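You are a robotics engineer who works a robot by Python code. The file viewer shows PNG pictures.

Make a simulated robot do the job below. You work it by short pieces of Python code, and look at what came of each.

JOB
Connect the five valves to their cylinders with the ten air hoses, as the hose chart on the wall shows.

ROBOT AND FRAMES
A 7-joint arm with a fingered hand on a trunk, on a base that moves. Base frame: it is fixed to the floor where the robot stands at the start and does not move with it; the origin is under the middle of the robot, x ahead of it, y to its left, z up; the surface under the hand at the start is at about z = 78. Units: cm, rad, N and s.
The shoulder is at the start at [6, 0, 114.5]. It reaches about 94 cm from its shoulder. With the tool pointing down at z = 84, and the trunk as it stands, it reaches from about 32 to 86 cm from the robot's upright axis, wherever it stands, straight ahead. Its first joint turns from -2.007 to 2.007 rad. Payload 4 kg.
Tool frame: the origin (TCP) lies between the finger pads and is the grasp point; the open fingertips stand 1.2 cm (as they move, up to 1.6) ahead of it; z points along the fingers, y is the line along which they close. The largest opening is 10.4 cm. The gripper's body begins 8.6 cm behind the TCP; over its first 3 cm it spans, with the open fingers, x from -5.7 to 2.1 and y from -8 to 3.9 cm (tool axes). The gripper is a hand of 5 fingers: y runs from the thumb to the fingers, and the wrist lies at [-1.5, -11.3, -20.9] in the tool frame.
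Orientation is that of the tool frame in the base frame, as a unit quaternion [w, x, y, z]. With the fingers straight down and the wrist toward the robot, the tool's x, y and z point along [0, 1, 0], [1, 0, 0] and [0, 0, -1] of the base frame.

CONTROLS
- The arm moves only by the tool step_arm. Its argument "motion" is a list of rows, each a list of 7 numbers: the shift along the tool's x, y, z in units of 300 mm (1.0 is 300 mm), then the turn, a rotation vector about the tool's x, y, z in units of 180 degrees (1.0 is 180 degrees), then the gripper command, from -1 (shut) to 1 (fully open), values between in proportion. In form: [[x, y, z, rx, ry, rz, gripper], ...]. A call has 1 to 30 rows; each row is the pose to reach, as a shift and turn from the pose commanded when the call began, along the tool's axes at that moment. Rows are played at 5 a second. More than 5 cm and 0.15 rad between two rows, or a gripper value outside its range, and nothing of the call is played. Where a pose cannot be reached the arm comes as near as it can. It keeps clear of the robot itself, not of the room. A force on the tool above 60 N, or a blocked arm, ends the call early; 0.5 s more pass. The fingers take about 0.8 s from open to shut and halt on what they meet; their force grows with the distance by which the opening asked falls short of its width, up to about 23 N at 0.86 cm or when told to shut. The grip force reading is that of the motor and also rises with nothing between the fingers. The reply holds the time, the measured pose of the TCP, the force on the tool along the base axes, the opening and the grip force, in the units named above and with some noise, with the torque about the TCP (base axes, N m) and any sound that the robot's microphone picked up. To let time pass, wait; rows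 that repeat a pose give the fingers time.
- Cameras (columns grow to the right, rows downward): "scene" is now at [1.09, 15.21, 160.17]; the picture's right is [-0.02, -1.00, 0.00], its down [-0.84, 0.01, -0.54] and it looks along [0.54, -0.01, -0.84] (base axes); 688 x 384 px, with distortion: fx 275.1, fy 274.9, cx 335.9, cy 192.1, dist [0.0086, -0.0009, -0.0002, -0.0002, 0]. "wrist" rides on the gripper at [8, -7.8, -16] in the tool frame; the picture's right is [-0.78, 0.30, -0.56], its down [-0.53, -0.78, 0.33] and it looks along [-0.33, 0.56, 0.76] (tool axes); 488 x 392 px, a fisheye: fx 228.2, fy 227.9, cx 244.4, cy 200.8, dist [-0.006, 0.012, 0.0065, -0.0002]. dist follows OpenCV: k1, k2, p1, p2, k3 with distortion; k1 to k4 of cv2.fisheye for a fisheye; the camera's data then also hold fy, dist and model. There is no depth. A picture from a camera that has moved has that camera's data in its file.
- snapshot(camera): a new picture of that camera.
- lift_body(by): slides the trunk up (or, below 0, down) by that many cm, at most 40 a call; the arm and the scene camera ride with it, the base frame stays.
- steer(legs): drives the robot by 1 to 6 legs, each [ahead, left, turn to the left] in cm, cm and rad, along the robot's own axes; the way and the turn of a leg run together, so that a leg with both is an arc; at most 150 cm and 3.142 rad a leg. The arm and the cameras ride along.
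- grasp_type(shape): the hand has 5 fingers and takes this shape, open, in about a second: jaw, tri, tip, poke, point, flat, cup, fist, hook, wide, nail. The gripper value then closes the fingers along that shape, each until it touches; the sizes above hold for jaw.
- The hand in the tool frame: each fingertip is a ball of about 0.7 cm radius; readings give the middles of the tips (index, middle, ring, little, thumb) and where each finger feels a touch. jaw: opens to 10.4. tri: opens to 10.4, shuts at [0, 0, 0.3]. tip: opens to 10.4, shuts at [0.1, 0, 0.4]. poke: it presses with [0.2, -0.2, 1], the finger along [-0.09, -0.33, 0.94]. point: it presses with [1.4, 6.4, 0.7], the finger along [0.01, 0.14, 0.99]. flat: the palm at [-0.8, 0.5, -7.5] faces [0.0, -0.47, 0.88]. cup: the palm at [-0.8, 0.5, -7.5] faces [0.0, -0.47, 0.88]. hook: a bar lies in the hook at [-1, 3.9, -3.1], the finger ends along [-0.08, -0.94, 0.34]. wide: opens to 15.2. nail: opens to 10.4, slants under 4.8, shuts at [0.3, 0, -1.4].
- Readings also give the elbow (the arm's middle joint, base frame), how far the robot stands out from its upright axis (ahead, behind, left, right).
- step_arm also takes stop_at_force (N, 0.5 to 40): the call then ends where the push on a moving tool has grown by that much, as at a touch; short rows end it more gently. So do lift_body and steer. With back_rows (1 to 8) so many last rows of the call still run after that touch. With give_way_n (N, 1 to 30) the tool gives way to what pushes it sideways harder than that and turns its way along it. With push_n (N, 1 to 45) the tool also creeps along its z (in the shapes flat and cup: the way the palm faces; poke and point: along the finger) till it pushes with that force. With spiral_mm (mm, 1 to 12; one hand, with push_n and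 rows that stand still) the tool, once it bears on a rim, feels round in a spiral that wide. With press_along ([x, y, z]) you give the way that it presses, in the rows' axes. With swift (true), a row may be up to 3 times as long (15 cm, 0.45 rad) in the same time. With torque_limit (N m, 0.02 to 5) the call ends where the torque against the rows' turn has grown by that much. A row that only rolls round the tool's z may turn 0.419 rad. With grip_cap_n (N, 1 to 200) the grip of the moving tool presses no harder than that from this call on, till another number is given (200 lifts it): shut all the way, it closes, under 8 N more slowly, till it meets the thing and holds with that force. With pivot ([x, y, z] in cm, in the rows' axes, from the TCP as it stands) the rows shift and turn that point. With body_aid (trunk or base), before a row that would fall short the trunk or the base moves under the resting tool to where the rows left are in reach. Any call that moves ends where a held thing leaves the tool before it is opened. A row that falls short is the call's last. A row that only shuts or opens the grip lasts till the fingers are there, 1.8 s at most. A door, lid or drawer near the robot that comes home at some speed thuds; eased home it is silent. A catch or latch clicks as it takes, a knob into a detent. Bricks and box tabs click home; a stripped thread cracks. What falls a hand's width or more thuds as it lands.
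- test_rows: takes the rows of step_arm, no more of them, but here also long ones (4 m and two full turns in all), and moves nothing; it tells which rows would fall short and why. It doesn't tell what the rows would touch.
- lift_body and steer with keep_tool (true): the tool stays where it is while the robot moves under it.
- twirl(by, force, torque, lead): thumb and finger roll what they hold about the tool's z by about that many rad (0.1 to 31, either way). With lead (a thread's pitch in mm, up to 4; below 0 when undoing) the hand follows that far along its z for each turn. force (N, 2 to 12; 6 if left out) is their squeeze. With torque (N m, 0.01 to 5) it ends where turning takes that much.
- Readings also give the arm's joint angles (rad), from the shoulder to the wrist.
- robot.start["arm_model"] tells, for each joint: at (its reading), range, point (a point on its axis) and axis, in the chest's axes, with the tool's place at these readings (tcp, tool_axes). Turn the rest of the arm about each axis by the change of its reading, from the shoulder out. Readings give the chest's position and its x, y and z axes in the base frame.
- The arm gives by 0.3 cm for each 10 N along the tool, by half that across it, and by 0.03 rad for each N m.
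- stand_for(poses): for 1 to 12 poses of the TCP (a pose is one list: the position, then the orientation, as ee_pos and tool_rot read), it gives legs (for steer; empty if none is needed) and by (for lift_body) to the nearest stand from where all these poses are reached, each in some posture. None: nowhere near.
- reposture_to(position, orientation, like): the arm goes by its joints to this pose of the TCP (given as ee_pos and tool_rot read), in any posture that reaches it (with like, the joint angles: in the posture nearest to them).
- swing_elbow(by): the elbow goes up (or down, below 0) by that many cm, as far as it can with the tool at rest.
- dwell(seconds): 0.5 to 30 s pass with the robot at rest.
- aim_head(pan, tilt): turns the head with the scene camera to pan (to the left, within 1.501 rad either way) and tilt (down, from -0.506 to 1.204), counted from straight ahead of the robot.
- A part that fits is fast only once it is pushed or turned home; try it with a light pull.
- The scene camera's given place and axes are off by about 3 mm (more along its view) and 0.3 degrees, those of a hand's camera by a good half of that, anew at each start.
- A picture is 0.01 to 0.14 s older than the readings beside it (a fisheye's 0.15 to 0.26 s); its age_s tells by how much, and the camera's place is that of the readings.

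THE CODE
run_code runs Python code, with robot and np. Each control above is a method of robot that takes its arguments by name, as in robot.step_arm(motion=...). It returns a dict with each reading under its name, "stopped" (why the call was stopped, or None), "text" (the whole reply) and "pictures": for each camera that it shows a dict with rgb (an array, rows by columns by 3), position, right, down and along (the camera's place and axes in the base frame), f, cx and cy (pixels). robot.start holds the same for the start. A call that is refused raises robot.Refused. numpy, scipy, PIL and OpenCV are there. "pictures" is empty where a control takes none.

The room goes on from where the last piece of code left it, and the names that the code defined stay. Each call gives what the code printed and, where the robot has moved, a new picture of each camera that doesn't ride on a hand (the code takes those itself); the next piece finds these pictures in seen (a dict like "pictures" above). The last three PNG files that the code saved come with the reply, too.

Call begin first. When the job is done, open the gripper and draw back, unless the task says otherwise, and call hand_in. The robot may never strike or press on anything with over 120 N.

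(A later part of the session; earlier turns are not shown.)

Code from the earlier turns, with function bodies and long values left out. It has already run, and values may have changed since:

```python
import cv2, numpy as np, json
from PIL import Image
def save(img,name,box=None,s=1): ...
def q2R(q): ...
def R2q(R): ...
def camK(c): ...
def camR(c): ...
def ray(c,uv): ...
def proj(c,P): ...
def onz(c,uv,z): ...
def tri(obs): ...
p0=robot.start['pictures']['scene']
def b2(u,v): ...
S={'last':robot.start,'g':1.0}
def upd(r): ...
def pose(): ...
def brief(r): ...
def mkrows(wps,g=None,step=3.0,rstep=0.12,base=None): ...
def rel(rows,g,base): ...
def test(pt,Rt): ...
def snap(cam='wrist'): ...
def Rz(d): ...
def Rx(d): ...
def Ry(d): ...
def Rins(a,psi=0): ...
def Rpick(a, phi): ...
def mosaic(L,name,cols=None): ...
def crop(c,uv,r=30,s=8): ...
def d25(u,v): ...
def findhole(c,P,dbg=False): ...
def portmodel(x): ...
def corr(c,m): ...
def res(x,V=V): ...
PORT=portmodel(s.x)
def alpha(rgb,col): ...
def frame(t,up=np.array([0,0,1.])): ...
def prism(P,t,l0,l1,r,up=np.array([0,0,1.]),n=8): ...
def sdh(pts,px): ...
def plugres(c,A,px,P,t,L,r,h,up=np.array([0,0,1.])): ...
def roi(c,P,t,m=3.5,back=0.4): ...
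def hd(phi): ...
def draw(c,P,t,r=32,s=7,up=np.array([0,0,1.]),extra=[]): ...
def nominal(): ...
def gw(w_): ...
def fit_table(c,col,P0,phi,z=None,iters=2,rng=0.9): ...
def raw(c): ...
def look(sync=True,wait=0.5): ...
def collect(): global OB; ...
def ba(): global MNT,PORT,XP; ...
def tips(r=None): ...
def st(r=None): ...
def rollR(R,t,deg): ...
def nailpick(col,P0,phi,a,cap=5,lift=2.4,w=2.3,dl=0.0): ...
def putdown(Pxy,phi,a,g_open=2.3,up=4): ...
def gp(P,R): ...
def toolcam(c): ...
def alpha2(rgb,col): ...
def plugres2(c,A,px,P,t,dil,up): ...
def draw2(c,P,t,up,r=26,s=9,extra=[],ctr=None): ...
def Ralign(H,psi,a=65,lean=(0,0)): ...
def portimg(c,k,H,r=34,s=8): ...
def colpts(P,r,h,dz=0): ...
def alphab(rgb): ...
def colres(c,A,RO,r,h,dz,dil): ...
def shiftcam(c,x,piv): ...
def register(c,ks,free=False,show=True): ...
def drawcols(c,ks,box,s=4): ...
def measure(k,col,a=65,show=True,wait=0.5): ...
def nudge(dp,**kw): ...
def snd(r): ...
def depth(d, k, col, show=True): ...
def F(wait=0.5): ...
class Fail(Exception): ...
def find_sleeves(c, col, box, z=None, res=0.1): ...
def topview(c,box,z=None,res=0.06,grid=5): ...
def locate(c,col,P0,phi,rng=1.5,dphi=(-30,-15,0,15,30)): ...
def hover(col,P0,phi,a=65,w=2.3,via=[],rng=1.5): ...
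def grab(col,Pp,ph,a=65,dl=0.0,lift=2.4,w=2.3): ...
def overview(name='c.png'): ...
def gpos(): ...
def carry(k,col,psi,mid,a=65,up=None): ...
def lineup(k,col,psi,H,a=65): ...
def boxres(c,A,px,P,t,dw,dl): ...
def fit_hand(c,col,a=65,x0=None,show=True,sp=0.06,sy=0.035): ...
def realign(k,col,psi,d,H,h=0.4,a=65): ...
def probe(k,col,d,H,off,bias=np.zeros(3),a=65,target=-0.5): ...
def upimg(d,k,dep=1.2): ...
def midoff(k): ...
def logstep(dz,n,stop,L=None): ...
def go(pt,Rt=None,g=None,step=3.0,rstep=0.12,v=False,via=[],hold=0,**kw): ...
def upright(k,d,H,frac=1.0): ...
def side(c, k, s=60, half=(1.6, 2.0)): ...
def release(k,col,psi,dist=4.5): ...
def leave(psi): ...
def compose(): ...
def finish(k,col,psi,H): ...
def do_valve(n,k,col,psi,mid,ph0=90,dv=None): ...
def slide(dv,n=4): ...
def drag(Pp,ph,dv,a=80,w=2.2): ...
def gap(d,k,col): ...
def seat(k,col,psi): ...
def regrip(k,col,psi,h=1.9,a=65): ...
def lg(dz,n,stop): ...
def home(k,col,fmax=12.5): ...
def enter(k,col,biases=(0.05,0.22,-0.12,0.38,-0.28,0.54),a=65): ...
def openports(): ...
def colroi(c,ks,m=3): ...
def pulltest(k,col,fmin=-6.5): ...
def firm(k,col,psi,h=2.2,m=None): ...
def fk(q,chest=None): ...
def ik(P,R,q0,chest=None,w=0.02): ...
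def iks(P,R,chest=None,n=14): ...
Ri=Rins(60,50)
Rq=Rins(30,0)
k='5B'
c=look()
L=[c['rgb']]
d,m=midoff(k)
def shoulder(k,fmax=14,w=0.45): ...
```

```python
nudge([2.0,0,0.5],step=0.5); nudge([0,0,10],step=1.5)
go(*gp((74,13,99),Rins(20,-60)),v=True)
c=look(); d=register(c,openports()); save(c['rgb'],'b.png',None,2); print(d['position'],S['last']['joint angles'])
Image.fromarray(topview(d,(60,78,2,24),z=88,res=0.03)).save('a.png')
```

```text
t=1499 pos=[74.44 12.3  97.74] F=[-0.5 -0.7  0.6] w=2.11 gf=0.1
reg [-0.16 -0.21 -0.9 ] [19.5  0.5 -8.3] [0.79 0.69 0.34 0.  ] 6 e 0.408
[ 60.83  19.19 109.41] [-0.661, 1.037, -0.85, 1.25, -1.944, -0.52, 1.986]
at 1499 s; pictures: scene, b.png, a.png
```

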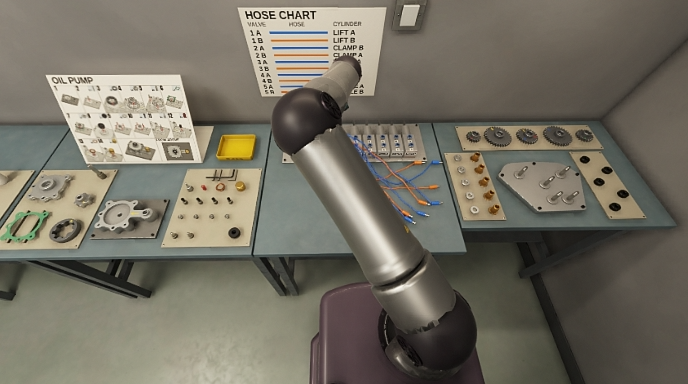

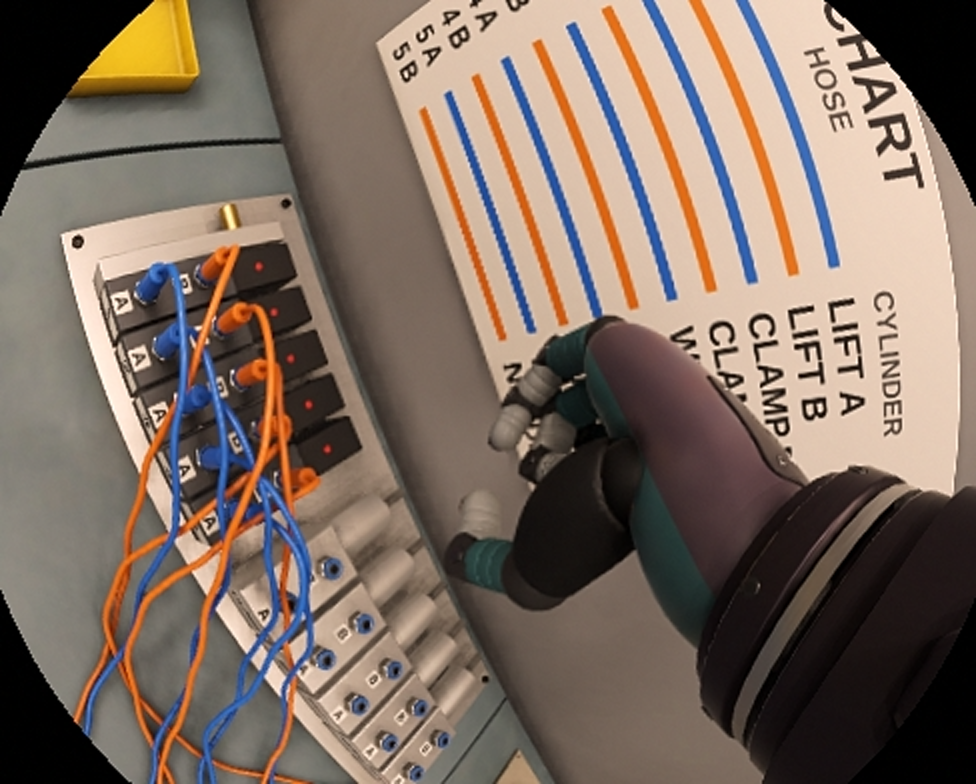

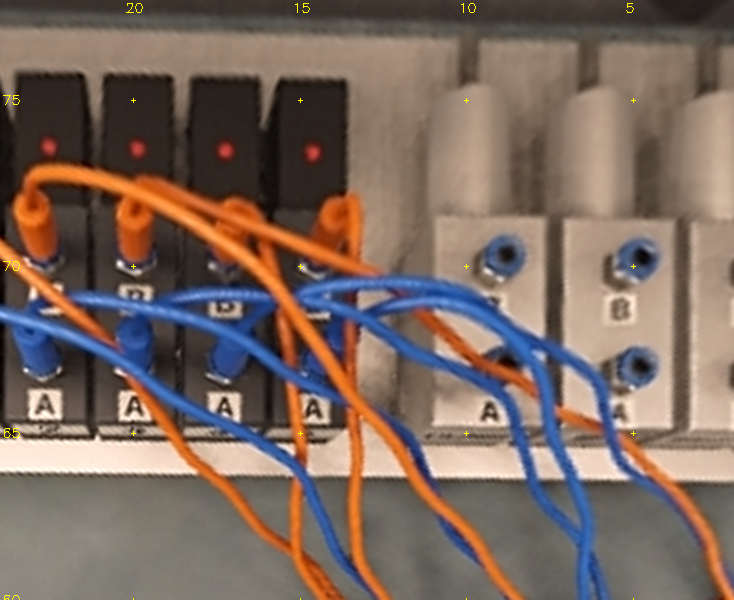

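```python
_register=register
def register(c,ks,free=False,show=True):
    d=_register(c,ks,free,show)
    if 'reg' in d and (np.abs(d['reg'][:3]).max()>0.38 or np.abs(d['reg'][3:6]).max()>0.012):
        print('reg rejected',d['reg'][:6]); return c
    return d
go(*gp((66,6,102),Rins(25,10)))
R1=Rpick(80,-137)
go(*gp((46,0,94),R1),v=True); print(S['last']['joint angles'],S['last']['elbow'])
Pp,ph=hover('o',(40.3,-1.8),np.radians(-137),a=80); save(S['c']['rgb'],'b.png',None,2); mosaic(S['img'],'a.png'); print(S['last']['joint angles'],S['last']['elbow'])
```

```text
t=1504 pos=[45.83 -0.03 92.55] F=[-0.2 -0.5  0.5] w=2.11 gf=0.1
[-0.262, 0.908, -0.541, 1.487, -2.51, -1.564, 0.391] [32.64, 7.24, 135.08]
plug [40.09 -1.66 78.58] -135.3 e 0.142 sc 1.0
[-0.243, 1.091, -0.461, 1.55, -2.429, -1.337, 0.307] [36.11, 7.52, 129.56]
at 1506 s; pictures: scene, b.png, a.png
```

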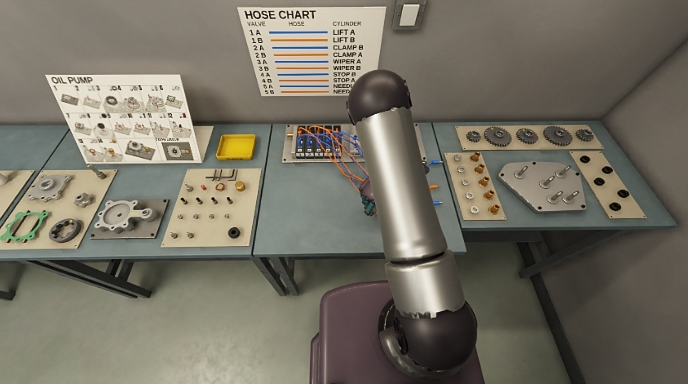

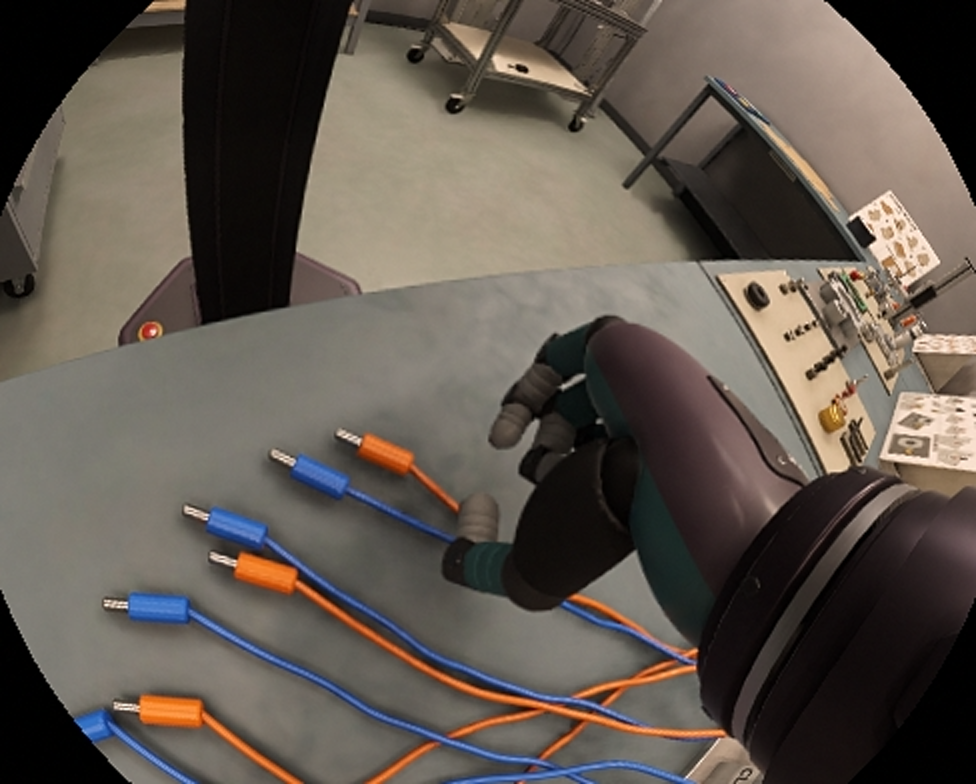

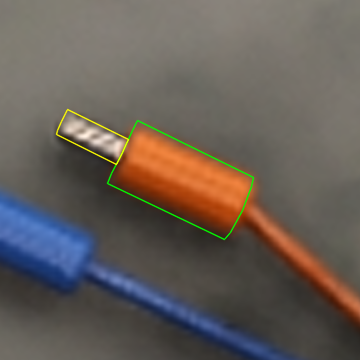

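```python
A=topview(S['c'],(32,62,-24,10),res=0.05)
lat=lambda ph: hd(ph-np.pi/2)
drag(Pp,ph,lat(ph)*8.5)
Pp,ph=hover('b',(40.0,-5.0),np.radians(-138),a=80)
drag(Pp,ph,lat(ph)*5.0)
go(*gp((50,0,92),Rpick(80,-130))); c=look()
mosaic([A,topview(c,(32,62,-24,10),res=0.05)],'a.png')
```

```text
plug [40.95 -3.86 78.58] -147.5 e 0.667 sc -0.0
Traceback (most recent call last):
  File "code78", line 5, in <module>
    Pp,ph=hover('b',(40.0,-5.0),np.radians(-138),a=80)
          ~~~~~^^^^^^^^^^^^^^^^^^^^^^^^^^^^^^^^^^^^^^^
  File "code31", line 38, in hover
    if e>0.17 or sc<0.5: mosaic(S['img'],'a.png'); save(c['rgb'],'b.png',None,2); raise Fail('bad fit')
                                                                                  ^^^^^^^^^^^^^^^^^^^^^
Fail: bad fit
at 1542 s; pictures: scene, a.png, b.png
```

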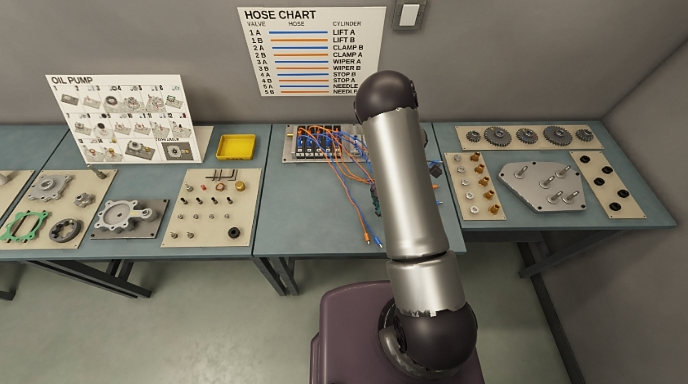

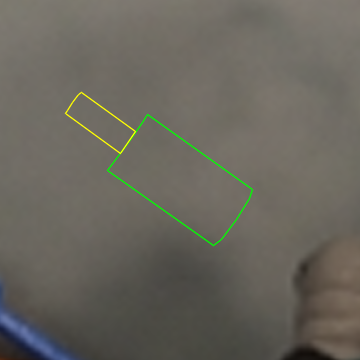

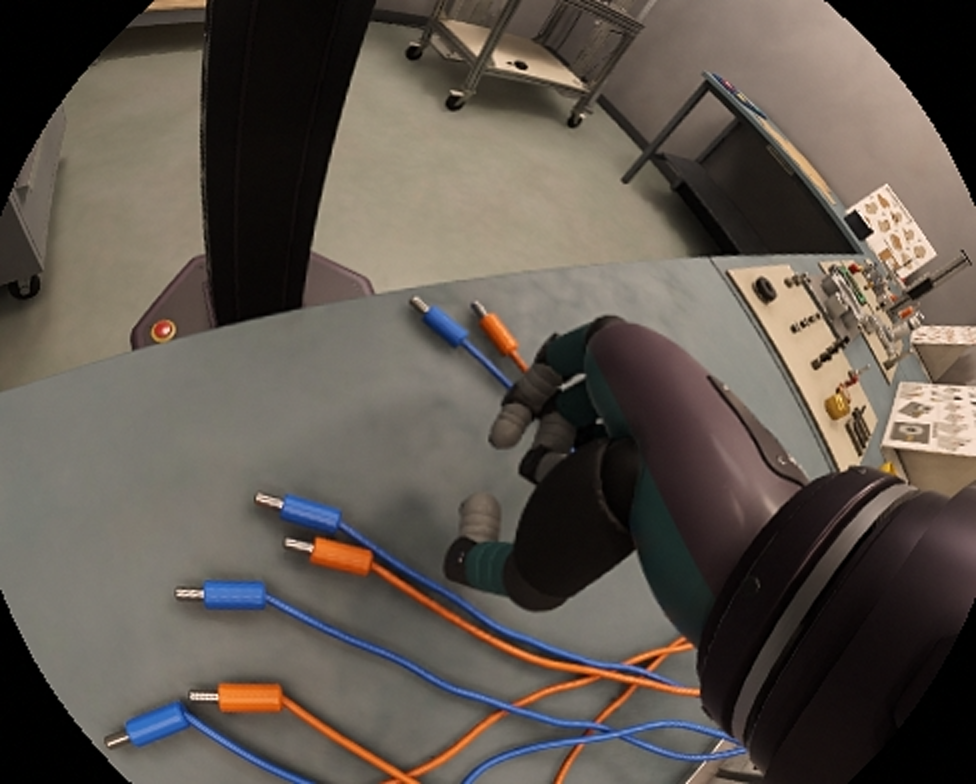

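```python
Image.fromarray(topview(S['c'],(29,58,-24,12),res=0.04)).save('a.png')
```

```text
at 1542 s; pictures: a.png
```

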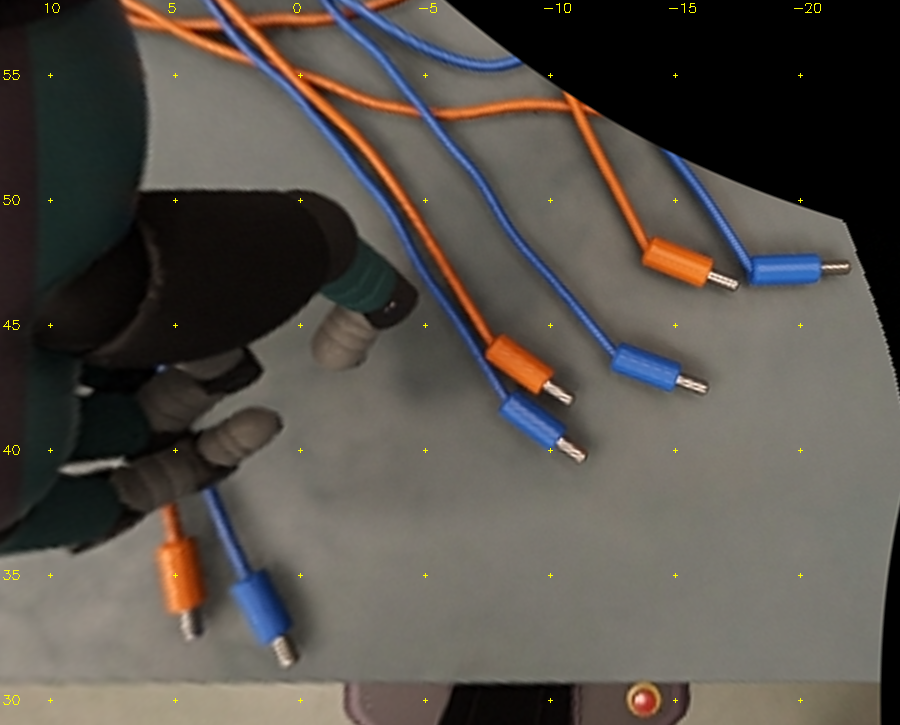

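```python
Pp,ph=hover('b',(41.2,-9.3),np.radians(-131),a=80)
drag(Pp+hd(ph)*0.6,ph,lat(ph)*4.2,w=1.9)
P1=Pp+lat(ph)*4.2
go(*gp(P1-4*hd(ph)+[0,0,5],Rpick(65,np.degrees(ph)))); c=look()
Image.fromarray(topview(c,(29,52,-20,8),res=0.045)).save('a.png')
```

```text
plug [41.16 -9.28 78.58] -129.1 e 0.154 sc 1.0
at 1562 s; pictures: scene, a.png
```

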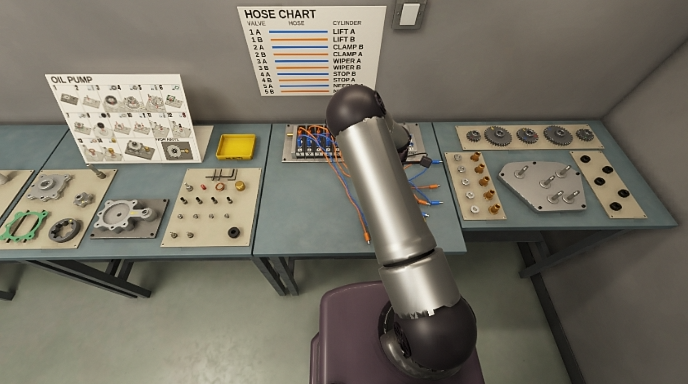

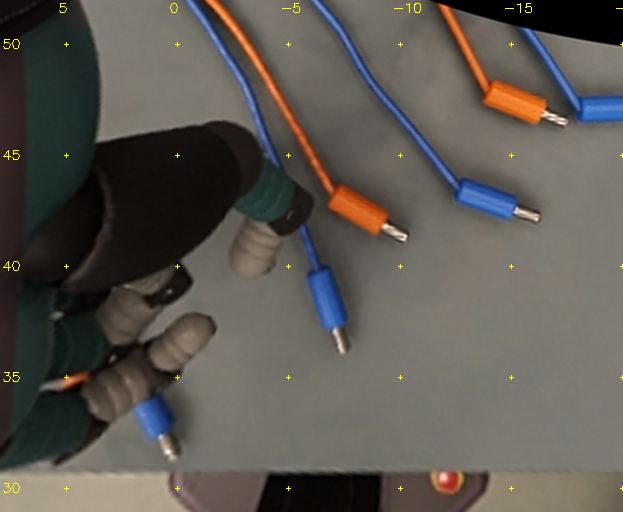

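```python
k,col,psi='CLAMPB','b',32
Pp,ph=hover('b',(38.6,-6.7),np.radians(-165))
H=grab(col,Pp,ph); Image.open('a.png').save('p.png')
p,R=S['cmd']
go(*gp((46,-3,92),R),step=1.5,v=True)
go(*gp((58,0,103),Rins(65,15)),step=1.5,rstep=0.08,v=True)
overview('b.png')
go(*gp((76,6,103),Rins(65,15)),step=1.5,v=True)
c=look(); print(st()); H=fit_hand(c,col); overview('c.png'); save(c['rgb'],'a.png',None,1.5)
```

```text
plug [38.72 -6.64 78.58] -161.7 e 0.104 sc 1.0
G at [38.7  -6.63 78.85] [None, None, None, None, [-0.19, -2.15, -0.72]]
z idx 80.97 th 81.14 tips [ 0.33  0.9  -1.35] [ 0.31 -1.34 -1.54] touch [[0.37, 0.39, -1.32], None, None, None, [0.38, -0.82, -1.39]] w 0.57 gf 4.6 F [0.02, 0.35, -0.17]
hand: along -0.05 out 0.20 y -0.02 pitch 0.8 yaw -0.7 dil -0.03 1.24 e 0.102 tip [ 2.48 -0.27 -0.18]
t=1576 pos=[45.48 -3.   90.46] F=[ 0.   0.2 -0.1] w=0.56 gf=4.8
t=1581 pos=[ 59.41   0.56 102.37] F=[-0.7  0.6 -0.1] w=0.56 gf=4.4
t=1586 pos=[ 77.35   6.44 102.48] F=[ 1.  -0.2 -0.7] w=0.56 gf=3.5
z idx 102.68 th 102.78 tips [ 0.33  0.9  -1.35] [ 0.31 -1.34 -1.54] touch [[0.4, 0.37, -1.31], None, None, None, [0.34, -0.86, -1.29]] w 0.56 gf 4.8 F [-0.17, -0.39, -0.34]
hand: along -0.04 out 0.21 y -0.05 pitch -0.9 yaw 0.6 dil -0.96 0.63 e 0.158 tip [ 2.52 -0.24 -0.23]
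at 1586 s; pictures: scene, b.png, c.png, a.png
```

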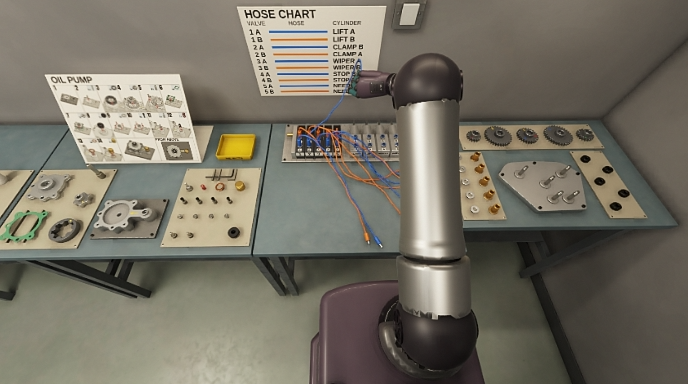

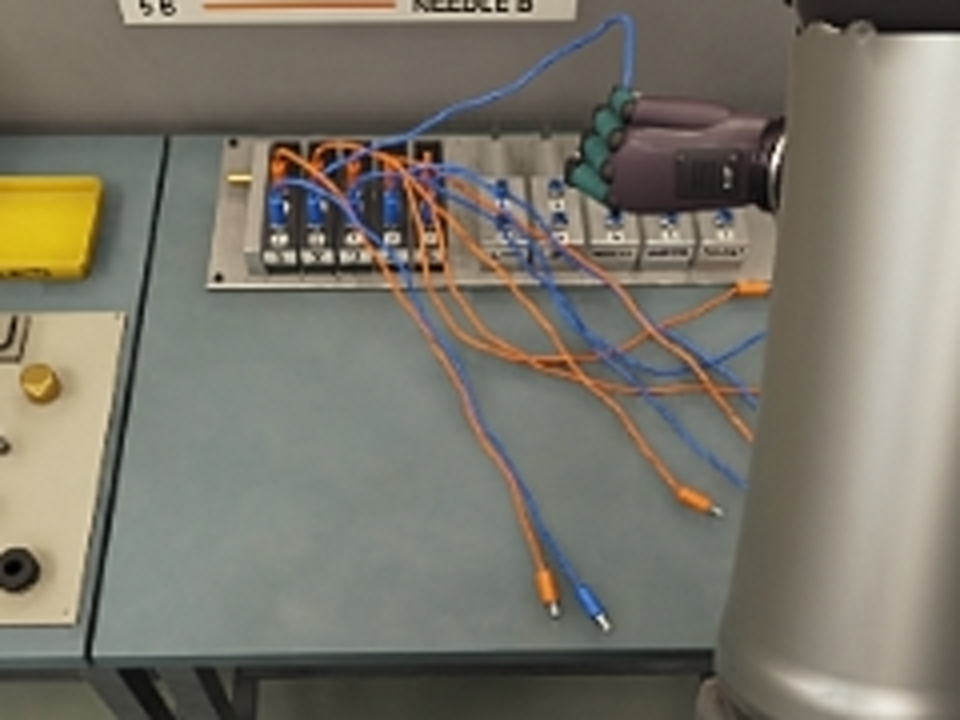

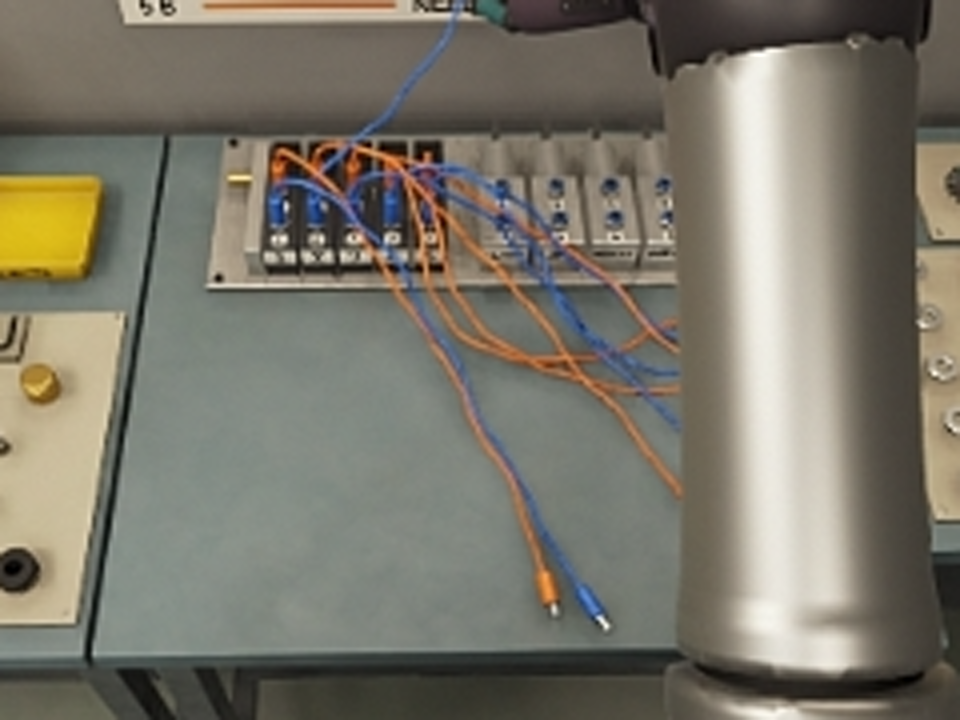

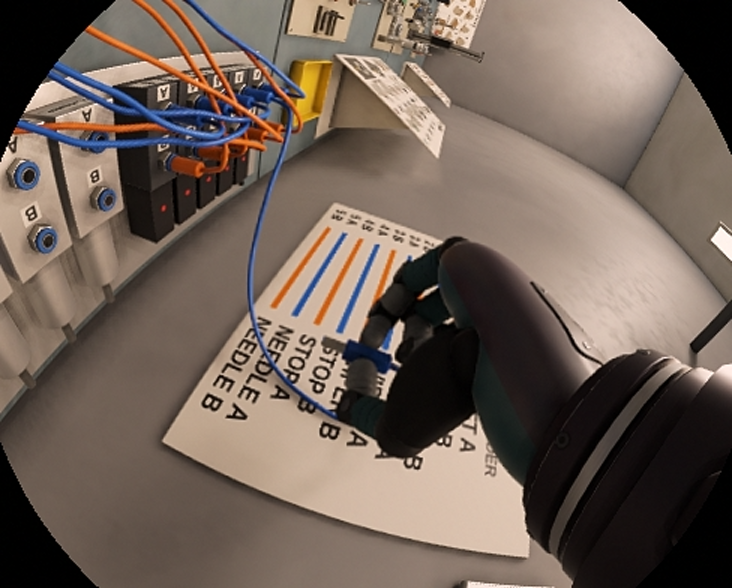

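```python
for uv in [(395,3),(425,3),(393,33),(420,33)]:
    dd=ray(p0,uv)[0]; print(p0['position']+dd*(85.5-p0['position'][0])/dd[0])
def lineup2(k,col,psi,H,a=65,frm=(2.0,-0.5)):
    Ri=Ralign(H,psi,a)
    r=go(PORT[k]+[0,0,3]-Ri@H['tip'],Ri,step=1.2,via=[(PORT[k]+[frm[0],frm[1],5]-Ri@H['tip'],Ri)])
    if r['stopped']: raise Fail('approach')
    d,H,off=measure(k,col,a,show=False); Ri=Ralign(H,psi,a); L=[H['img']]
    dp=S['cmd'][0]-d['pose'][0]
    r=go(PORT[k]+[0,0,0.9]-Ri@H['tip']+dp,Ri,step=0.7,stop_at_force=4)
    if r['stopped']: raise Fail('descent')
    d,H,off=measure(k,col,a,show=False)
    nudge(-off+[0,0,0.4],step=0.5)
    d,H,off=measure(k,col,a); L.append(portimg(d,k,H,s=7)); mosaic(L,'a.png'); save(d['rgb'],'b.png',None,1.5)
    return d,H,off
d,H,off=lineup2(k,col,psi,H,frm=(3,-0.5)); overview(); print(S['last']['joint angles'],st())
```

```text
[ 85.5   -2.38 124.02]
[ 85.5  -10.66 123.94]
[ 85.5   -3.25 116.  ]
[ 85.5  -11.37 115.91]
hand: along -0.06 out 0.21 y -0.07 pitch 1.3 yaw -1.0 dil -0.60 0.55 e 0.171 tip [ 2.4  -0.28 -0.14]
reg [ 0.07  0.18 -0.05] [-2.4  0.2  1.6] [-0.95  0.69  0.34  0.  ] 7 e 0.174
tip-port [0.01 0.09 0.47] axis [ 0.07 -0.01 -1.  ] F [0.14, 0.08, 0.4]
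[0.049, 1.342, -0.304, 1.045, -1.457, -1.401, -0.518] z idx 87.15 th 87.40 tips [ 0.33  0.9  -1.35] [ 0.19 -1.24 -1.52] touch [[0.32, 0.46, -1.31], None, None, None, [0.3, -0.82, -1.35]] w 0.55 gf 5.1 F [0.14, 0.08, 0.4]
at 1594 s; pictures: scene, a.png, b.png, c.png
```

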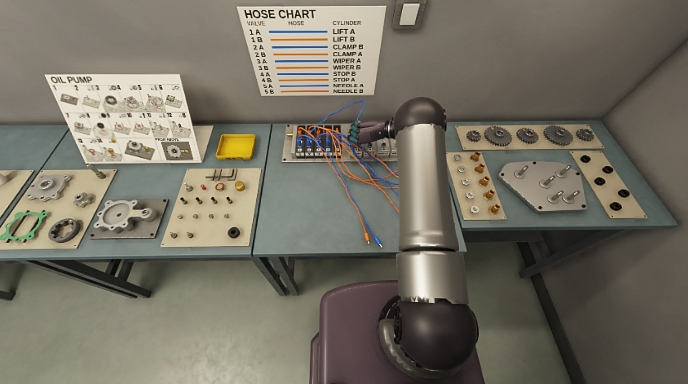

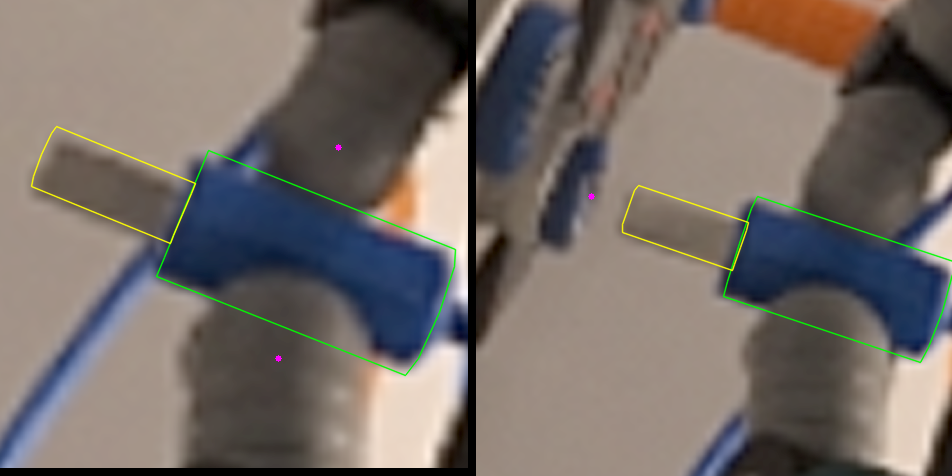

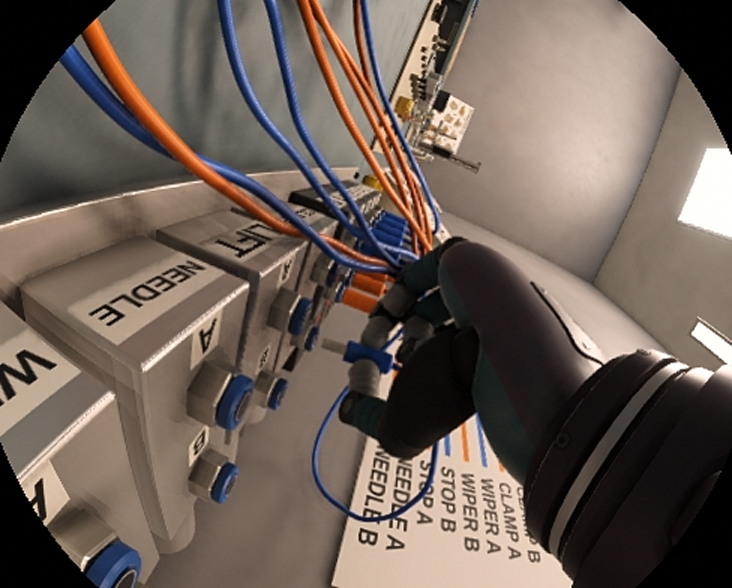

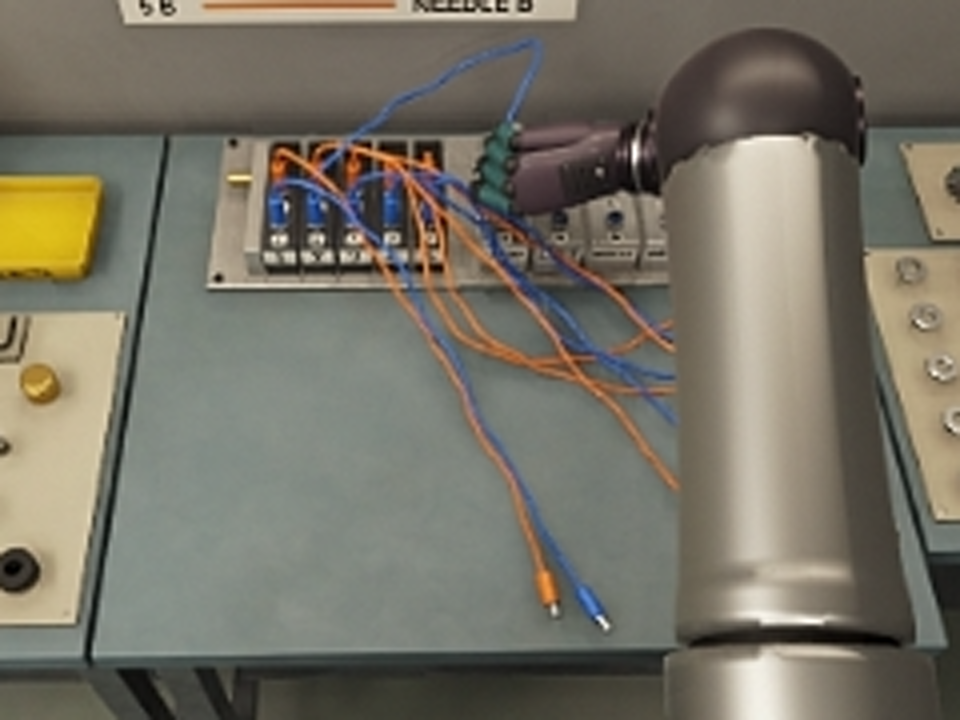

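```python
d,H,off=realign(k,col,psi,d,H)
d,H,off=enter(k,col); seat(k,col,psi)
def release2(k,col,psi,up=7):
    p,R=S['cmd']; r=go(p,R,g=gw(1.9),hold=3)
    back=-hd(np.radians(psi))
    nudge(back*1.5+[0,0,0.5],step=0.5); nudge(back*1.5+[0,0,1.0],step=1.0)
    c=look(sync=False); d=register(c,openports(),show=False); print('final gap',round(gap(d,k,col),2)); L=S['L']+[side(d,k,82)]; mosaic(L,'a.png')
    nudge(back*1.0+[0,0,up],step=1.5); return d
d=release2(k,col,psi); overview()
```

```text
hand: along -0.06 out 0.21 y -0.07 pitch 1.4 yaw -1.1 dil -0.43 0.59 e 0.173 tip [ 2.4  -0.28 -0.13]
reg [-0.05  0.13  0.08] [-1.2  0.7  1.6] [-0.98  0.69  0.34 -0.  ] 7 e 0.172
tip-port [-0.03 -0.07  0.37] axis [ 0.  0. -1.] F [-0.14, 0.06, -0.01]
bias 0.05 > 0.07/0.5 0.02/0.4 0.03/2.0 ^ 0.10/-0.1 0.02/-0.2 -0.04/0.9 -0.06/1.3 -0.27/2.9 -0.31/3.4 -0.35/4.4 -0.55/4.8 off [ 0.01  0.01 -0.55] F [-0.14  0.92  4.83] along -0.18 y -0.03 pitch 2.5 yaw -1.9 e 0.12 w 0.41
open: gap 0.59 mid [-0.32 -0.02  1.73]
push 4.5 6.6 8.8 11.2 12.4 9.6* 12.7* 16.5* [-0.88  0.25 16.47] mid [-0.05  0.07  1.52] gap 0.02 ['heard: snap']
pull 13.3 8.6 5.3 3.1 0.8/0.02 -0.2/0.02 -0.5/0.02 -2.3/0.02 -3.1/0.02 -3.0/0.02 -2.9/0.29 mid [0.05 0.03 1.98] []
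home 2.6 7.3 8.9 9.3 9.3 11.6 13.9 15.8 gap 0.02 mid [-0.06  0.02  1.49]
final gap 0.02
at 1666 s; pictures: scene, a.png, c.png
```

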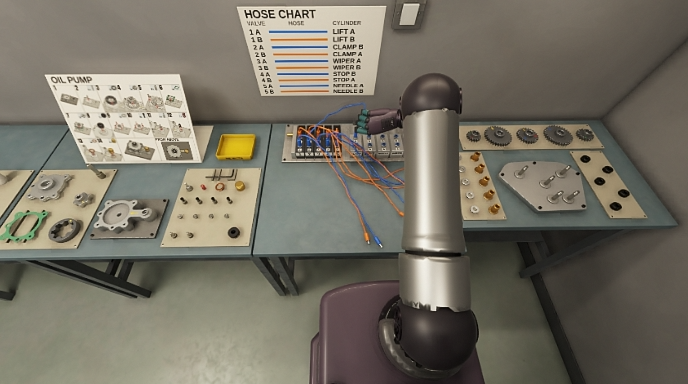

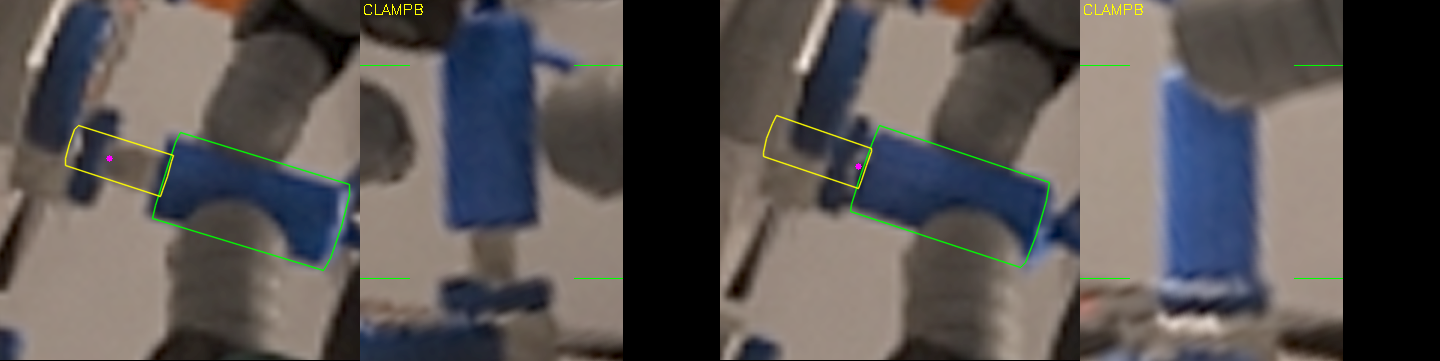

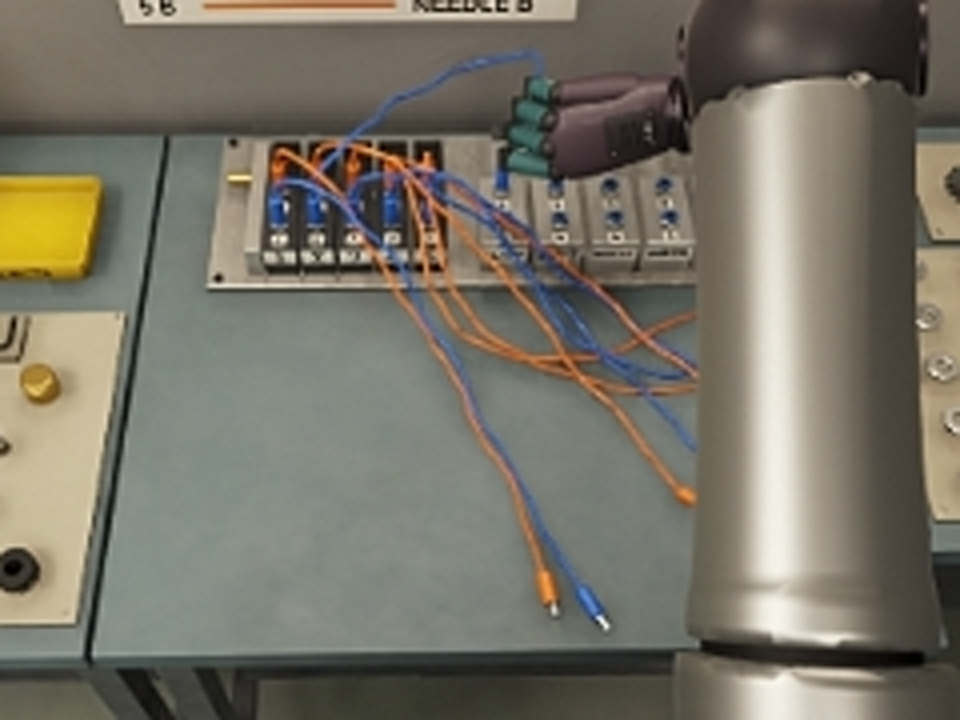

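```python
go(*gp((58,0,98),Rins(60,10)))
Pp,ph=hover('b',(33.6,1.5),np.radians(-155),a=85,via=[gp((46,4,94),Rpick(85,-165))])
A=topview(S['c'],(29,50,-12,14),res=0.05); print(S['last']['joint angles'])
H=grab('b',Pp,ph,a=85,dl=0.6,w=2.0)
Image.fromarray(A).save('b.png')
```

```text
plug [33.86  1.46 78.58] -152.1 e 0.087 sc 1.0
[-0.286, 0.976, -0.517, 1.901, -2.115, -1.173, 0.213]
G at [33.45  1.21 78.79] None
z idx 80.89 th 81.15 tips [ 0.47  0.92 -1.33] [ 0.23 -1.23 -1.6 ] touch [[0.44, 0.45, -1.2], None, None, None, [0.32, -0.7, -1.4]] w 0.54 gf 9.7 F [-0.11, -0.42, -0.01]
hand: along -0.59 out 0.21 y -0.02 pitch 2.2 yaw -1.5 dil -0.86 1.01 e 0.168 tip [ 2.27 -0.24 -0.99]
at 1682 s; pictures: scene, a.png, b.png
```

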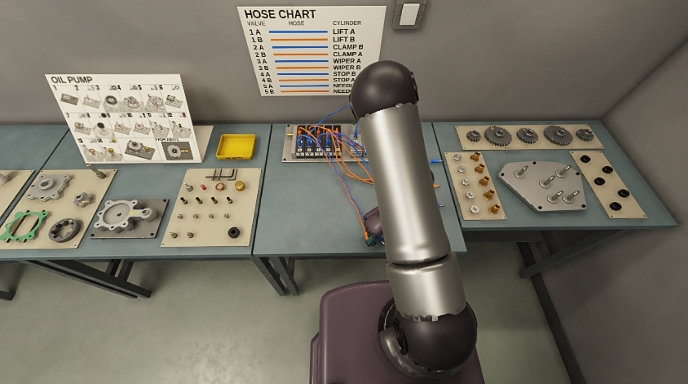

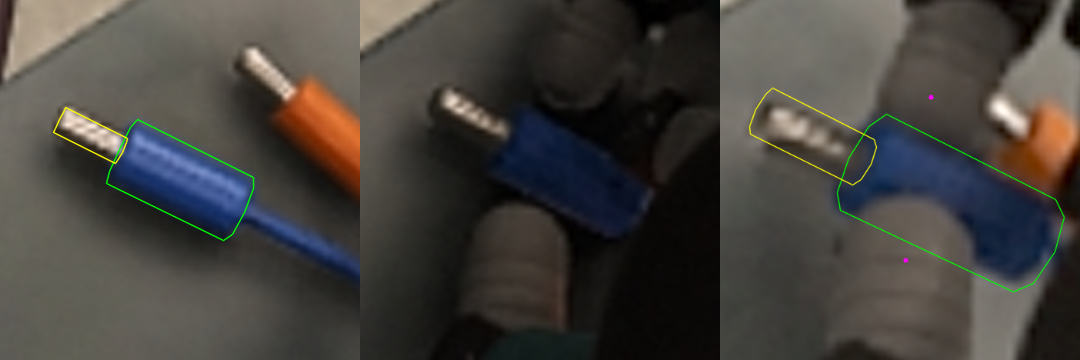

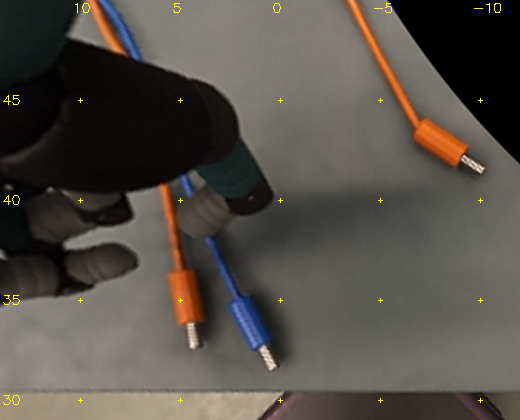

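```python
p,R=S['cmd']
go(*gp((38,4,90),R),step=1.5)
R2=Rpick(85,-175)
go(*gp((35,25,88),R2),step=1.5,v=True)
putdown((35.0,25),np.radians(-175),85)
go(*gp((44,8,92),Rpick(65,-172)))
overview('c.png')
k,col,psi='LIFTB','o',32
Pp,ph=hover('o',(35.1,4.7),np.radians(-172))
H=grab(col,Pp,ph); Image.open('a.png').save('p.png'); import os; os.remove('a.png')
```

```text
t=1687 pos=[35.09 25.09 86.74] F=[ 0.2  0.4 -0.4] w=0.49 gf=10.0
plug [35.24  4.61 78.58] -167.4 e 0.121 sc 0.99
G at [35.17  4.43 78.85] [None, None, None, None, [-0.24, -2.21, -0.67]]
z idx 81.09 th 81.12 tips [ 0.39  0.83 -1.4 ] [ 0.27 -1.32 -1.5 ] touch [[0.33, 0.43, -1.34], None, None, None, [0.33, -0.69, -1.23]] w 0.65 gf 4.2 F [0.2, -0.31, 0.0]
hand: along -0.27 out 0.19 y 0.02 pitch 2.7 yaw -2.0 dil -0.15 1.41 e 0.109 tip [ 2.26 -0.31 -0.21]
at 1709 s; pictures: scene, c.png, p.png
```

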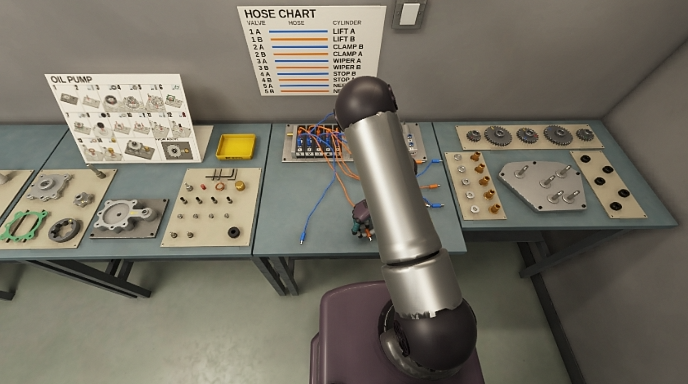

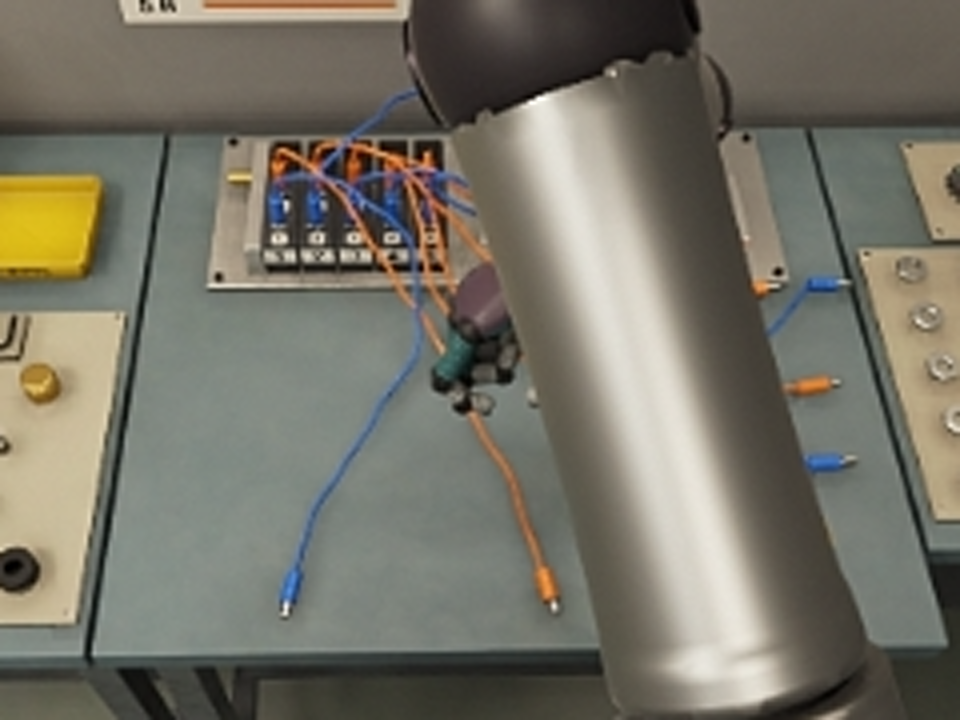

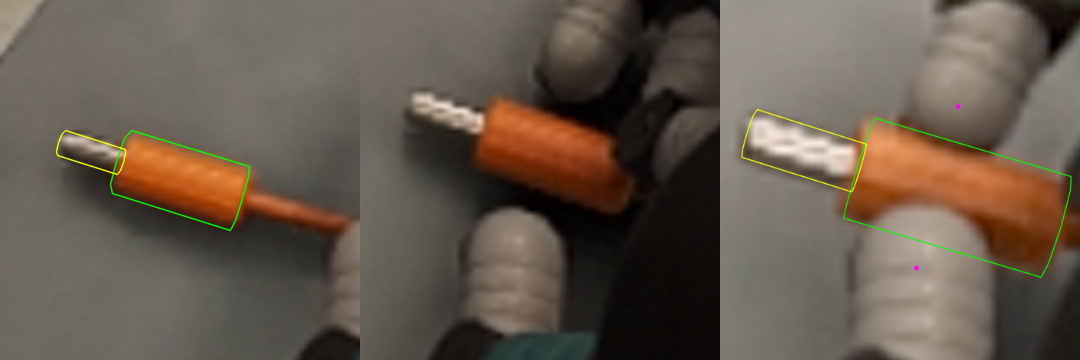

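```python
def carry_back(k,col,psi,up,mid,back):
    p,R=S['cmd']
    r=go(*gp(up,R),step=1.5)
    if r['stopped']: raise Fail('lift')
    r=go(*gp(mid,Rins(65,min(psi,15))),step=1.5,rstep=0.08)
    if r['stopped']: raise Fail('turn')
    A=snap('scene')['rgb'][70:270,250:470]
    r=go(*gp(back,Rins(65,min(psi,15))),step=1.5)
    if r['stopped']: raise Fail('back')
    B=snap('scene')['rgb'][70:270,250:470]
    mosaic([cv2.resize(x,None,fx=3,fy=3,interpolation=cv2.INTER_CUBIC) for x in(A,B)],'c.png')
    c=look(); print(st()); return fit_hand(c,col)
H=carry_back(k,col,psi,(48,6,96),(60,2,104),(76,0,102))
d,H,off=lineup2(k,col,psi,H,frm=(3,-0.5)); print(S['last']['joint angles'],st())
```

```text
z idx 101.75 th 101.79 tips [ 0.4   0.93 -1.4 ] [ 0.4  -1.34 -1.5 ] touch [[0.28, 0.38, -1.28], None, None, None, [0.33, -0.66, -1.25]] w 0.57 gf 4.5 F [0.07, -0.07, -0.16]
hand: along -0.32 out 0.21 y -0.10 pitch -2.1 yaw 1.4 dil -0.30 1.59 e 0.142 tip [ 2.37 -0.24 -0.4 ]
hand: along -0.33 out 0.20 y -0.07 pitch 0.4 yaw -0.3 dil -0.26 1.46 e 0.171 tip [ 2.3  -0.34 -0.33]
reg [-0.    0.02 -0.01] [-1.2  1.9  1.5] [-0.93  0.69  0.34 -0.  ] 6 e 0.123
tip-port [-0.08  0.13  0.33] axis [ 0.05 -0.   -1.  ] F [-0.21, 0.13, 0.2]
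[0.127, 1.377, -0.326, 0.983, -1.485, -1.464, -0.513] z idx 86.76 th 87.02 tips [ 0.46  0.76 -1.4 ] [ 0.3  -1.26 -1.55] touch [[0.31, 0.25, -1.16], None, None, None, [0.22, -0.79, -1.34]] w 0.56 gf 4.7 F [-0.21, 0.13, 0.2]
at 1728 s; pictures: scene, c.png, a.png, b.png
```

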